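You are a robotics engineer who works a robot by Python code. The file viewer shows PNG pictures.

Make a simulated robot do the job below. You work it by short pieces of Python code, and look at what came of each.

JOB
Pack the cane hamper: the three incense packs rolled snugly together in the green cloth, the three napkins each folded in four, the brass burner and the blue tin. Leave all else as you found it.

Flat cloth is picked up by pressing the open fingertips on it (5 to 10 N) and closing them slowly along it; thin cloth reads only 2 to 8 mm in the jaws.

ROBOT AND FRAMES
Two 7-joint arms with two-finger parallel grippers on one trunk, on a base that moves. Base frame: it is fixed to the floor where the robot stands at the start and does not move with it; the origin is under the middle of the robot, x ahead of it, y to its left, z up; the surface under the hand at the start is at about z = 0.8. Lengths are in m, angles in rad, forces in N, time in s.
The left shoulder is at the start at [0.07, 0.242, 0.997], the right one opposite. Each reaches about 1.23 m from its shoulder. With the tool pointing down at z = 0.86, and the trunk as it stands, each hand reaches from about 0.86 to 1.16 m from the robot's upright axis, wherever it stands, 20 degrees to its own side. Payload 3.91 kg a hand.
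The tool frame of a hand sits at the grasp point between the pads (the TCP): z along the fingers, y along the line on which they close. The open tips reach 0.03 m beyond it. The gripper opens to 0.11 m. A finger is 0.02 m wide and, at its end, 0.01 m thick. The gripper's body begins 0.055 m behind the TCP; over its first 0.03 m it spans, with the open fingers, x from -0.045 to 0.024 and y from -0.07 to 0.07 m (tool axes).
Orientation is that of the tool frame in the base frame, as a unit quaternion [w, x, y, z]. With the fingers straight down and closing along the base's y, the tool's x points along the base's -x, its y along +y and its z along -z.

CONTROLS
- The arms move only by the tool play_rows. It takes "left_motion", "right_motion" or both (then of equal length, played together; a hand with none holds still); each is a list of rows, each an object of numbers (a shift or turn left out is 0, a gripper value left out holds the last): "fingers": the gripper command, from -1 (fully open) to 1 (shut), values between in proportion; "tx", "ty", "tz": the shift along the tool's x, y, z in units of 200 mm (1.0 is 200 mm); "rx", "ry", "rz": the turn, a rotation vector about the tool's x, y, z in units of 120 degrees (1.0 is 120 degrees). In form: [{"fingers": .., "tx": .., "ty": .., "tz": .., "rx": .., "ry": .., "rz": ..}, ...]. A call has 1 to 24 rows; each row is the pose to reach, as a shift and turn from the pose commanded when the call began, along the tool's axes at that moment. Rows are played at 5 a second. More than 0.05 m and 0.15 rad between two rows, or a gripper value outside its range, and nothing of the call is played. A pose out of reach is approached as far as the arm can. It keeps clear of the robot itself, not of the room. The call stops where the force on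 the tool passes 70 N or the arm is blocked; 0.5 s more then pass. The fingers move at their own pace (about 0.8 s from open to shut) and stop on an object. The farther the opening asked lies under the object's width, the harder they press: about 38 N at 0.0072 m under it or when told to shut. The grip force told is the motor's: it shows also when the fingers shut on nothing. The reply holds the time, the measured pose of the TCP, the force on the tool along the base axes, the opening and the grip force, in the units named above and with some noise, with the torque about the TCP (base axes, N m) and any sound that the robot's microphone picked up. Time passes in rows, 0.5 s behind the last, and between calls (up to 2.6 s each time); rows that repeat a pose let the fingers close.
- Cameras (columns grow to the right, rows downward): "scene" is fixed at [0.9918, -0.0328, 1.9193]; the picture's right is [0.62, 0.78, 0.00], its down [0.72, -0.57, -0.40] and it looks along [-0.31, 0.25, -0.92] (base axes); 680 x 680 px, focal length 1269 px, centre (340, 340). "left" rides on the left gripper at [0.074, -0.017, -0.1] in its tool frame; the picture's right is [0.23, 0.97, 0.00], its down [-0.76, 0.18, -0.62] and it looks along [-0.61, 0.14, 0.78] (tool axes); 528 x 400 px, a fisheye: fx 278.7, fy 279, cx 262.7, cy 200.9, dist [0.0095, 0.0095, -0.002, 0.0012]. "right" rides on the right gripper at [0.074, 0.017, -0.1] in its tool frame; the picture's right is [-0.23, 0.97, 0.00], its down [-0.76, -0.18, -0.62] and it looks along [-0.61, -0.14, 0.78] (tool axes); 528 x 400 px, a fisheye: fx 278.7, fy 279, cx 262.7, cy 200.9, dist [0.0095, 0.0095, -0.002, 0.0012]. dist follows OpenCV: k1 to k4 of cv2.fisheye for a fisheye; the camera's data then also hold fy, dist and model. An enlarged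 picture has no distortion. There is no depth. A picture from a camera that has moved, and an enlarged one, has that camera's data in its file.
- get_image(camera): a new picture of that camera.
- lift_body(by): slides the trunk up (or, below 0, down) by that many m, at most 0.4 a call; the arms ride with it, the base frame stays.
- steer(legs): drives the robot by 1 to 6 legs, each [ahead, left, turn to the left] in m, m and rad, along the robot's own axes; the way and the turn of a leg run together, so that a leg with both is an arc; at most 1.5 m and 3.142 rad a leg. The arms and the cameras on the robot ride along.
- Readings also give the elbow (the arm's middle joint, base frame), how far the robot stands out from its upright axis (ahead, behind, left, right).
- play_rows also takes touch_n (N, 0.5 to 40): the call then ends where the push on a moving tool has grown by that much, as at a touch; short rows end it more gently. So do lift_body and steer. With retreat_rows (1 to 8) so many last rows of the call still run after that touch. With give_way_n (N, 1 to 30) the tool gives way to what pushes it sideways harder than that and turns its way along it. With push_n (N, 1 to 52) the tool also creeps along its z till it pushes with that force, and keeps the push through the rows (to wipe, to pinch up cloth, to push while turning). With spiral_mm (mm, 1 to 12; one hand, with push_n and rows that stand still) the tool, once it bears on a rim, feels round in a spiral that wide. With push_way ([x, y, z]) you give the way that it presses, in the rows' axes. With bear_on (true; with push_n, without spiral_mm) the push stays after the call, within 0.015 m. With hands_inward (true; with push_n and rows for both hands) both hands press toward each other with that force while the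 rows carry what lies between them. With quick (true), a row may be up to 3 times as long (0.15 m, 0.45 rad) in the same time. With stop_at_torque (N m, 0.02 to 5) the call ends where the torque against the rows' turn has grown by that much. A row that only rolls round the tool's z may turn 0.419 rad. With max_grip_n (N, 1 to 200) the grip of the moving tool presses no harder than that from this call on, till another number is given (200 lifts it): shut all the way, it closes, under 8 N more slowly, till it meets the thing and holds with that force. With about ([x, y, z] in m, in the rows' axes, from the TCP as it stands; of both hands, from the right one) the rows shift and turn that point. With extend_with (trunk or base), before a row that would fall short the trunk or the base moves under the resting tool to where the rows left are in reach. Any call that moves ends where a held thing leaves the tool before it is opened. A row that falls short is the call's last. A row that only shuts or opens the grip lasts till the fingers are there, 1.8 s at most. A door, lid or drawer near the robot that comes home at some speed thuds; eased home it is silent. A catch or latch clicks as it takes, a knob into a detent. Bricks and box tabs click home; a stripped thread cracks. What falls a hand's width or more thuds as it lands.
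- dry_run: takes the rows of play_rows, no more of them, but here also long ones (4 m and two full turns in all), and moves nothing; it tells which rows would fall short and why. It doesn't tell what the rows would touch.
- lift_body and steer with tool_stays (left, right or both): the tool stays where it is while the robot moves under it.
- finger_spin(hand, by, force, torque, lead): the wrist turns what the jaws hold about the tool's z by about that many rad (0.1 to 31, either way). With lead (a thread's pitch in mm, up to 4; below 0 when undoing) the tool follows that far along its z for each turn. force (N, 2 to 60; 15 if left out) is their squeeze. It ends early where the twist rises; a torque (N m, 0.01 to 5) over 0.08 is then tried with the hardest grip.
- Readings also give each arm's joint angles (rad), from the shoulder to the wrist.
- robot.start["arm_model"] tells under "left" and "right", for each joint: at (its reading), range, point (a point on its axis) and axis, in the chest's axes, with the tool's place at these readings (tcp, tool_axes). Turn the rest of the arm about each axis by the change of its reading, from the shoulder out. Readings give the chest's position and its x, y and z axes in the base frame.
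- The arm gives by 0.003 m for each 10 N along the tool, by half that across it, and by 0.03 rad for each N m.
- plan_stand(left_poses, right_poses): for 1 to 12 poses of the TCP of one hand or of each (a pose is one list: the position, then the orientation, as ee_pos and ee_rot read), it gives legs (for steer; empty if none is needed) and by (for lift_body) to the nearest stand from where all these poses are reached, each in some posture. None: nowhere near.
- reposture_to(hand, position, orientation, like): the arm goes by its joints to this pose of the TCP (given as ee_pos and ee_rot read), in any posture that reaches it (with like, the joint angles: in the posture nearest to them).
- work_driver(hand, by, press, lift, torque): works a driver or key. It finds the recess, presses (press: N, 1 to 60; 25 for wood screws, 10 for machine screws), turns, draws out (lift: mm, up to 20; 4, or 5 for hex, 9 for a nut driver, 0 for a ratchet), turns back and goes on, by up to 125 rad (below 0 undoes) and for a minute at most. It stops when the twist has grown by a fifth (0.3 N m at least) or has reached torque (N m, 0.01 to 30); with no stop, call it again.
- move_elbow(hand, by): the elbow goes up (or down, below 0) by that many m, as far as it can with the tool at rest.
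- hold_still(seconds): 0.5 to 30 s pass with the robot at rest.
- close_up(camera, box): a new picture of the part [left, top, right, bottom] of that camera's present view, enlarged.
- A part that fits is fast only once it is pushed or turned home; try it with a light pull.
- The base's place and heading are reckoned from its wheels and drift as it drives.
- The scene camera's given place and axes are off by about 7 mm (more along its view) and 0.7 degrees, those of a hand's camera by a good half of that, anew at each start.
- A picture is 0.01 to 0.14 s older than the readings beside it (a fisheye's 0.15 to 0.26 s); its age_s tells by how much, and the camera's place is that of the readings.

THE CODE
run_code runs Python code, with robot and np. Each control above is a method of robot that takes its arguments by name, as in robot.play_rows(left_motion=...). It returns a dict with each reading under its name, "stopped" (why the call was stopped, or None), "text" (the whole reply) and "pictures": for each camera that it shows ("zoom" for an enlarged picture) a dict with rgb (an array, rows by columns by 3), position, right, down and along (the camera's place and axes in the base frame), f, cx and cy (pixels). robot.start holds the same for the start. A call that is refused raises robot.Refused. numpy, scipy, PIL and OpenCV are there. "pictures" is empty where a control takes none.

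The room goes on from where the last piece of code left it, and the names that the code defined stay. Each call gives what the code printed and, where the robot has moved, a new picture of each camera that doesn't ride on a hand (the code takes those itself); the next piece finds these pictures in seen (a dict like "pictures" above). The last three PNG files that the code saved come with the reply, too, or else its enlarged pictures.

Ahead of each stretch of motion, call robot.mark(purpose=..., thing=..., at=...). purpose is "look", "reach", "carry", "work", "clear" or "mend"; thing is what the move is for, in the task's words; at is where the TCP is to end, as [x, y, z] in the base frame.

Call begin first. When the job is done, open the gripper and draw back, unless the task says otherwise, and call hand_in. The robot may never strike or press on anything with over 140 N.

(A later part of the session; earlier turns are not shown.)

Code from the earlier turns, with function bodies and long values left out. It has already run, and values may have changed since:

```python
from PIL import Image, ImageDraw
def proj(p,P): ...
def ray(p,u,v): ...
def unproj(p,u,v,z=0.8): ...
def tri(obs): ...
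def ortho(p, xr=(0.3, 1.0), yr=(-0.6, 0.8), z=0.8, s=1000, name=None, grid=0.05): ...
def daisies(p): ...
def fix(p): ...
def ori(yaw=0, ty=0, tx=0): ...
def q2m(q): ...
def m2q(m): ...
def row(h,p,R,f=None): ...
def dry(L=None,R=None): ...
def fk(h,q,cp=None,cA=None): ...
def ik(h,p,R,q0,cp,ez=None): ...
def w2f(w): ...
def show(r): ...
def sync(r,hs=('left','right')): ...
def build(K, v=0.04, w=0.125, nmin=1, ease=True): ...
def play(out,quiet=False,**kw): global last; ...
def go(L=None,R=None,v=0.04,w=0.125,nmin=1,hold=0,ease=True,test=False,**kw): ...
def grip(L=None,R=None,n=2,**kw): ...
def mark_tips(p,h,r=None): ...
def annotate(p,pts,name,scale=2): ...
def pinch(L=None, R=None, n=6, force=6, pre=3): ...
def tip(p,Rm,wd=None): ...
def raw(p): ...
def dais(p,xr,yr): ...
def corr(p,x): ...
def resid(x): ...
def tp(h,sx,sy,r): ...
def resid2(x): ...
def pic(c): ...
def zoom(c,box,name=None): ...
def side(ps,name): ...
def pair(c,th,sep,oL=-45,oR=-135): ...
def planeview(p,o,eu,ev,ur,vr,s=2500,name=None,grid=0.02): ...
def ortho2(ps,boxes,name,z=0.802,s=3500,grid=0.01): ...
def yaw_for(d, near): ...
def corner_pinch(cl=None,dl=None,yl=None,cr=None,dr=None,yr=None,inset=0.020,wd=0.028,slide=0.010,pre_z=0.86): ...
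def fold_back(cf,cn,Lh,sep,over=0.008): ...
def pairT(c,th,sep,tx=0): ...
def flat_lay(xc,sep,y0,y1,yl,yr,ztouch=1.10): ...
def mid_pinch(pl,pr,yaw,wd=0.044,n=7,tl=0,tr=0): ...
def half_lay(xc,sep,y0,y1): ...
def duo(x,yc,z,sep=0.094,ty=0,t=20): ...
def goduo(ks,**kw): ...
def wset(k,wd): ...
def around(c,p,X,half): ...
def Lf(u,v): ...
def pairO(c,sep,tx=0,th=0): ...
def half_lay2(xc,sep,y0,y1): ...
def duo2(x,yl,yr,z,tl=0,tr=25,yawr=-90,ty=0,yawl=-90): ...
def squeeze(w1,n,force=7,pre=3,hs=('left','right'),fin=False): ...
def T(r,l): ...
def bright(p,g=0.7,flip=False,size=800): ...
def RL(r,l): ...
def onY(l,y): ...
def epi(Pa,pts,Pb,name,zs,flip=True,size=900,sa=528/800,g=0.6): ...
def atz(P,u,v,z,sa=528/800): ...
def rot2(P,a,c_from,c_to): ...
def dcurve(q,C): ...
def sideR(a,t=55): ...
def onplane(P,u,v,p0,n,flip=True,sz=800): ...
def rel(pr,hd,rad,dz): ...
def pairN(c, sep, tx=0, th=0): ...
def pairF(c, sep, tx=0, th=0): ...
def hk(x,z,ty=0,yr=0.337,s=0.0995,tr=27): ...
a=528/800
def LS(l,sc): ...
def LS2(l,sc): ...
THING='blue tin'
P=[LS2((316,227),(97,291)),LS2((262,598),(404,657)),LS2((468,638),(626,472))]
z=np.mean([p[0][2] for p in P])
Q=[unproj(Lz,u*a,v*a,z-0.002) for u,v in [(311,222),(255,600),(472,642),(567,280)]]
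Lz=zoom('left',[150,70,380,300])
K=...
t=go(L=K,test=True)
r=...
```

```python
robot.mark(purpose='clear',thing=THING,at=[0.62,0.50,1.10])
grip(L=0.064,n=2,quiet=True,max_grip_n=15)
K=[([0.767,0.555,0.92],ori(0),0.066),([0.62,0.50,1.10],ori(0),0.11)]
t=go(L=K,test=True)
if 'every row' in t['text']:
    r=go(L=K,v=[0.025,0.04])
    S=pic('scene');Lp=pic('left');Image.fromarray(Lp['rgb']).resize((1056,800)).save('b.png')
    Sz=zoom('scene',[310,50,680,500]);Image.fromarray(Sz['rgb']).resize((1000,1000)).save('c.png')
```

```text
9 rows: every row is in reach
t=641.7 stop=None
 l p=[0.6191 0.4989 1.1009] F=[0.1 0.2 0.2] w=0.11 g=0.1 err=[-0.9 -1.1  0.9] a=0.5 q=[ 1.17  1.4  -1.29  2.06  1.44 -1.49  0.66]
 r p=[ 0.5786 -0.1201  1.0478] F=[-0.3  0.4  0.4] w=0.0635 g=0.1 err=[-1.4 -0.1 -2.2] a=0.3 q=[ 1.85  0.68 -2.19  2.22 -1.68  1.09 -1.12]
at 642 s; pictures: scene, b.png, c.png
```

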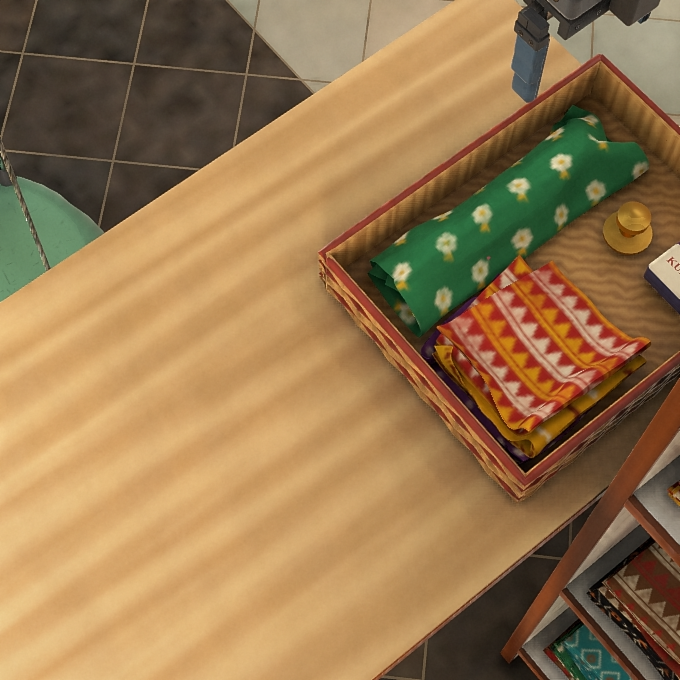

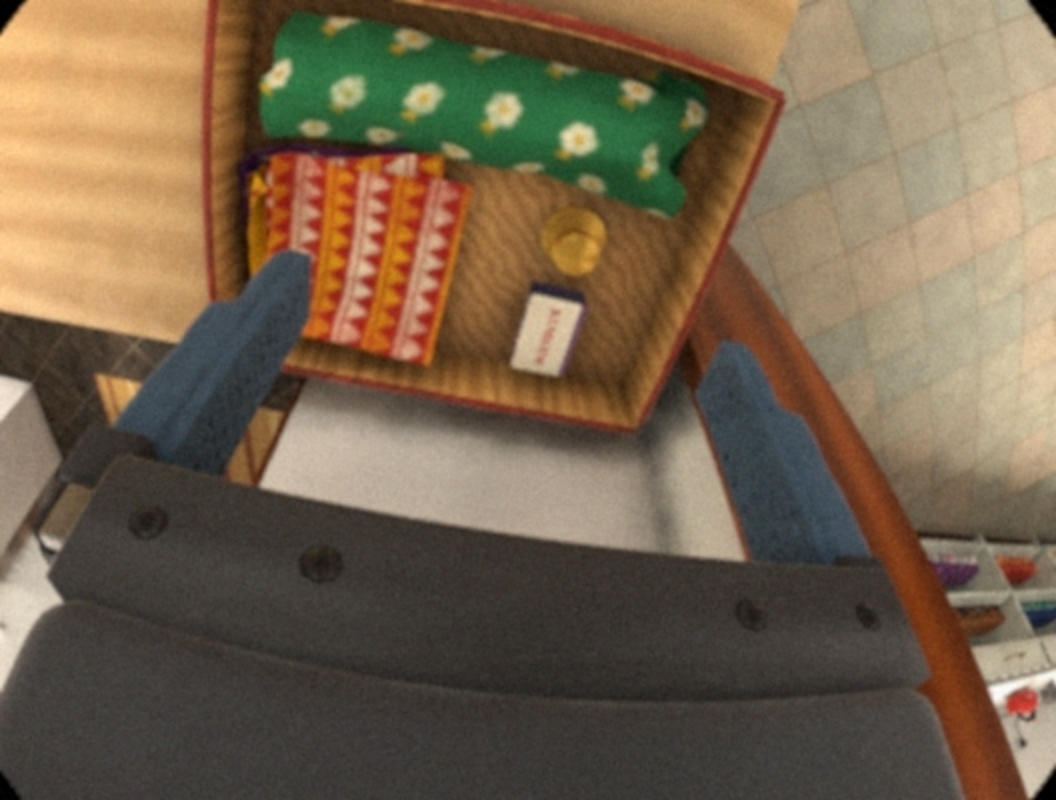

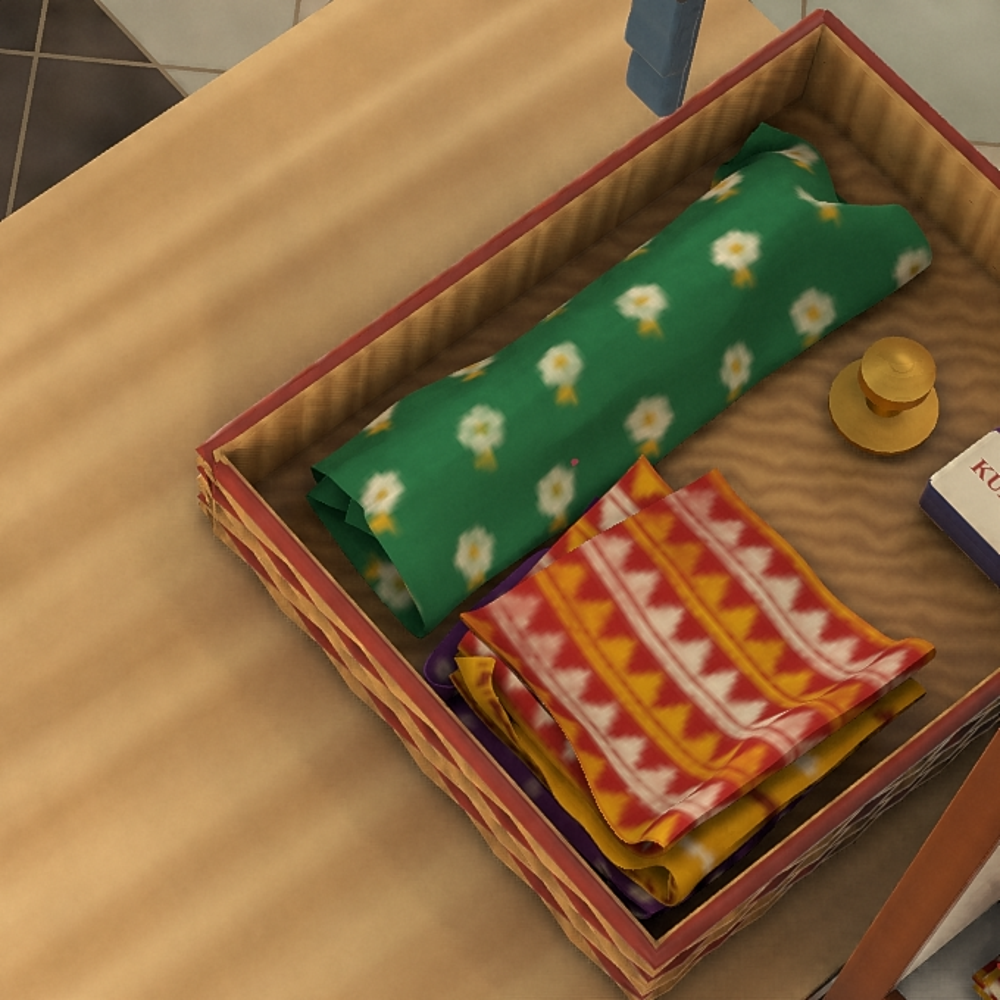

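```python
Lz=zoom('left',[105,55,255,205]);Image.fromarray(bright(Lz,0.9)).save('b.png')
Z5=zoom('scene',[455,230,515,290])
S0=robot.start['pictures']['scene']['rgb']
Image.fromarray(np.hstack([S0,S['rgb']])).save('a.png')
Image.fromarray(bright(Z5,0.9,size=600)).save('c.png')
k=680/1000
for nm,l,sc in [('far +y',(215.5,182.5),(935,652)),('near +y',(236,93),(714,470)),('near inner',(222,78),(643,456)),('near -y',(135,77),(461,615))]:
    X,e=tri([(Lp,*l),(Sz,sc[0]*k,sc[1]*k)]);print(nm,np.round(X,3),np.round(e,4))
```

```text
far +y [0.795 0.47  0.854] [0.0001 0.0001]
near +y [0.666 0.474 0.814] [0.0006 0.0006]
near inner [0.645 0.45  0.823] [0.0003 0.0003]
near -y [0.659 0.334 0.839] [0.0008 0.0008]
at 642 s; pictures: b.png, a.png, c.png
```

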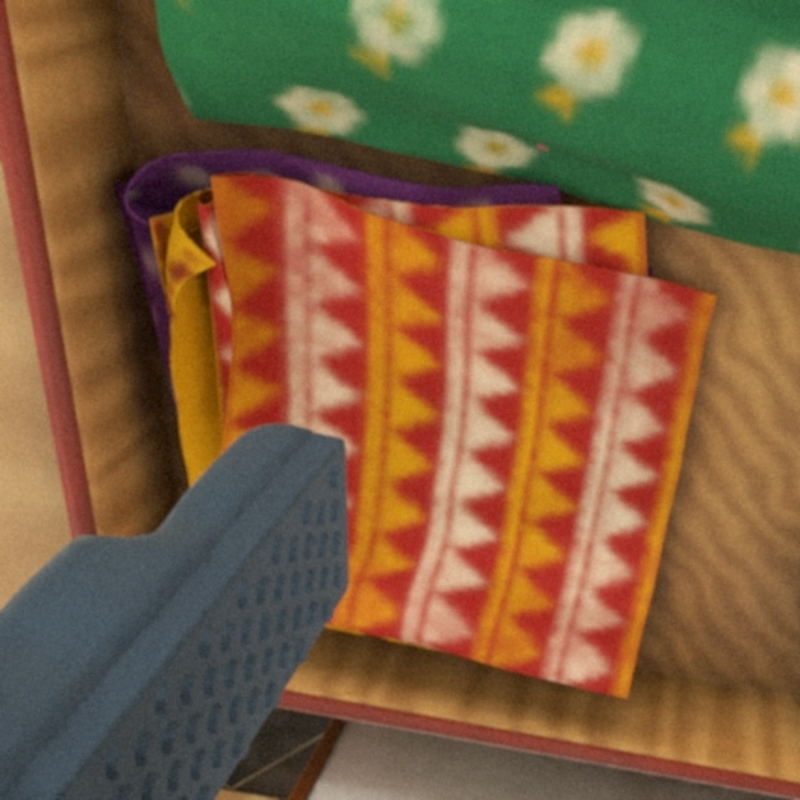

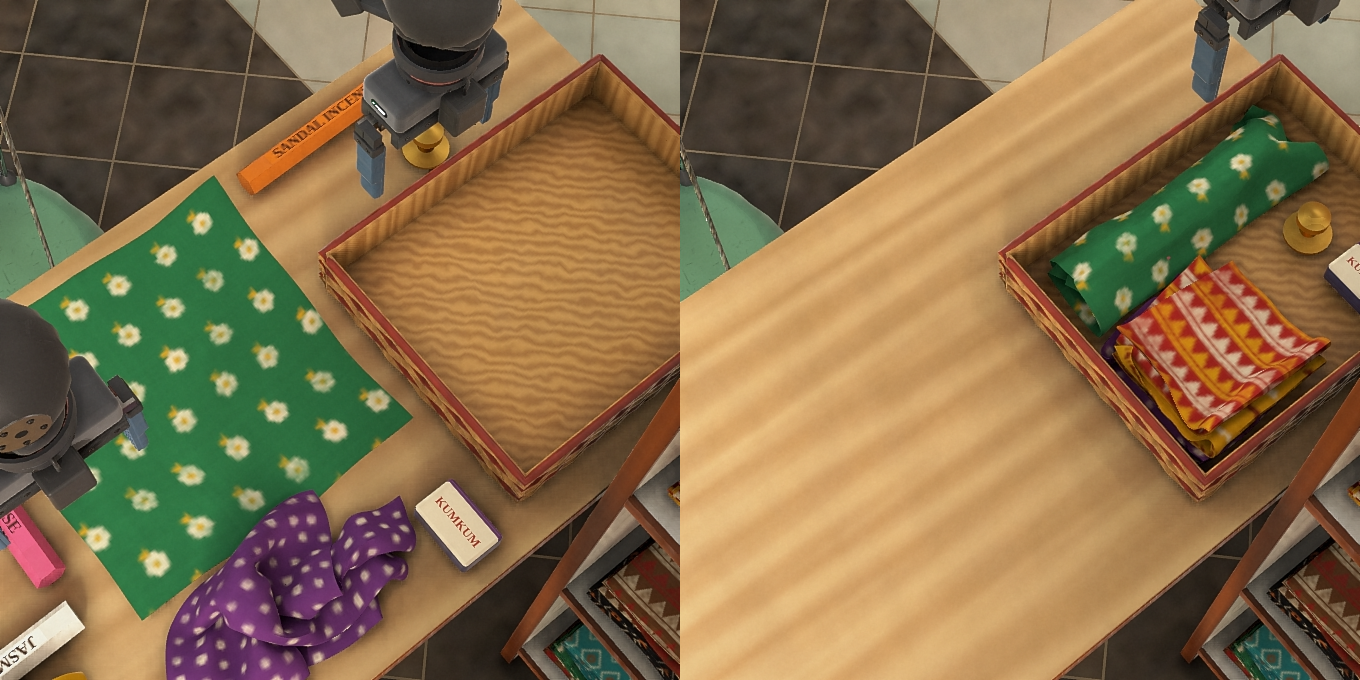

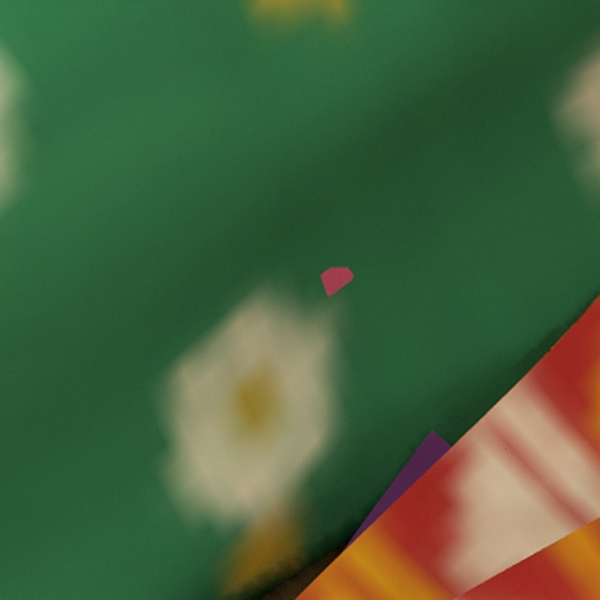

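Request:
hand_in()

```text
Handed in.
```

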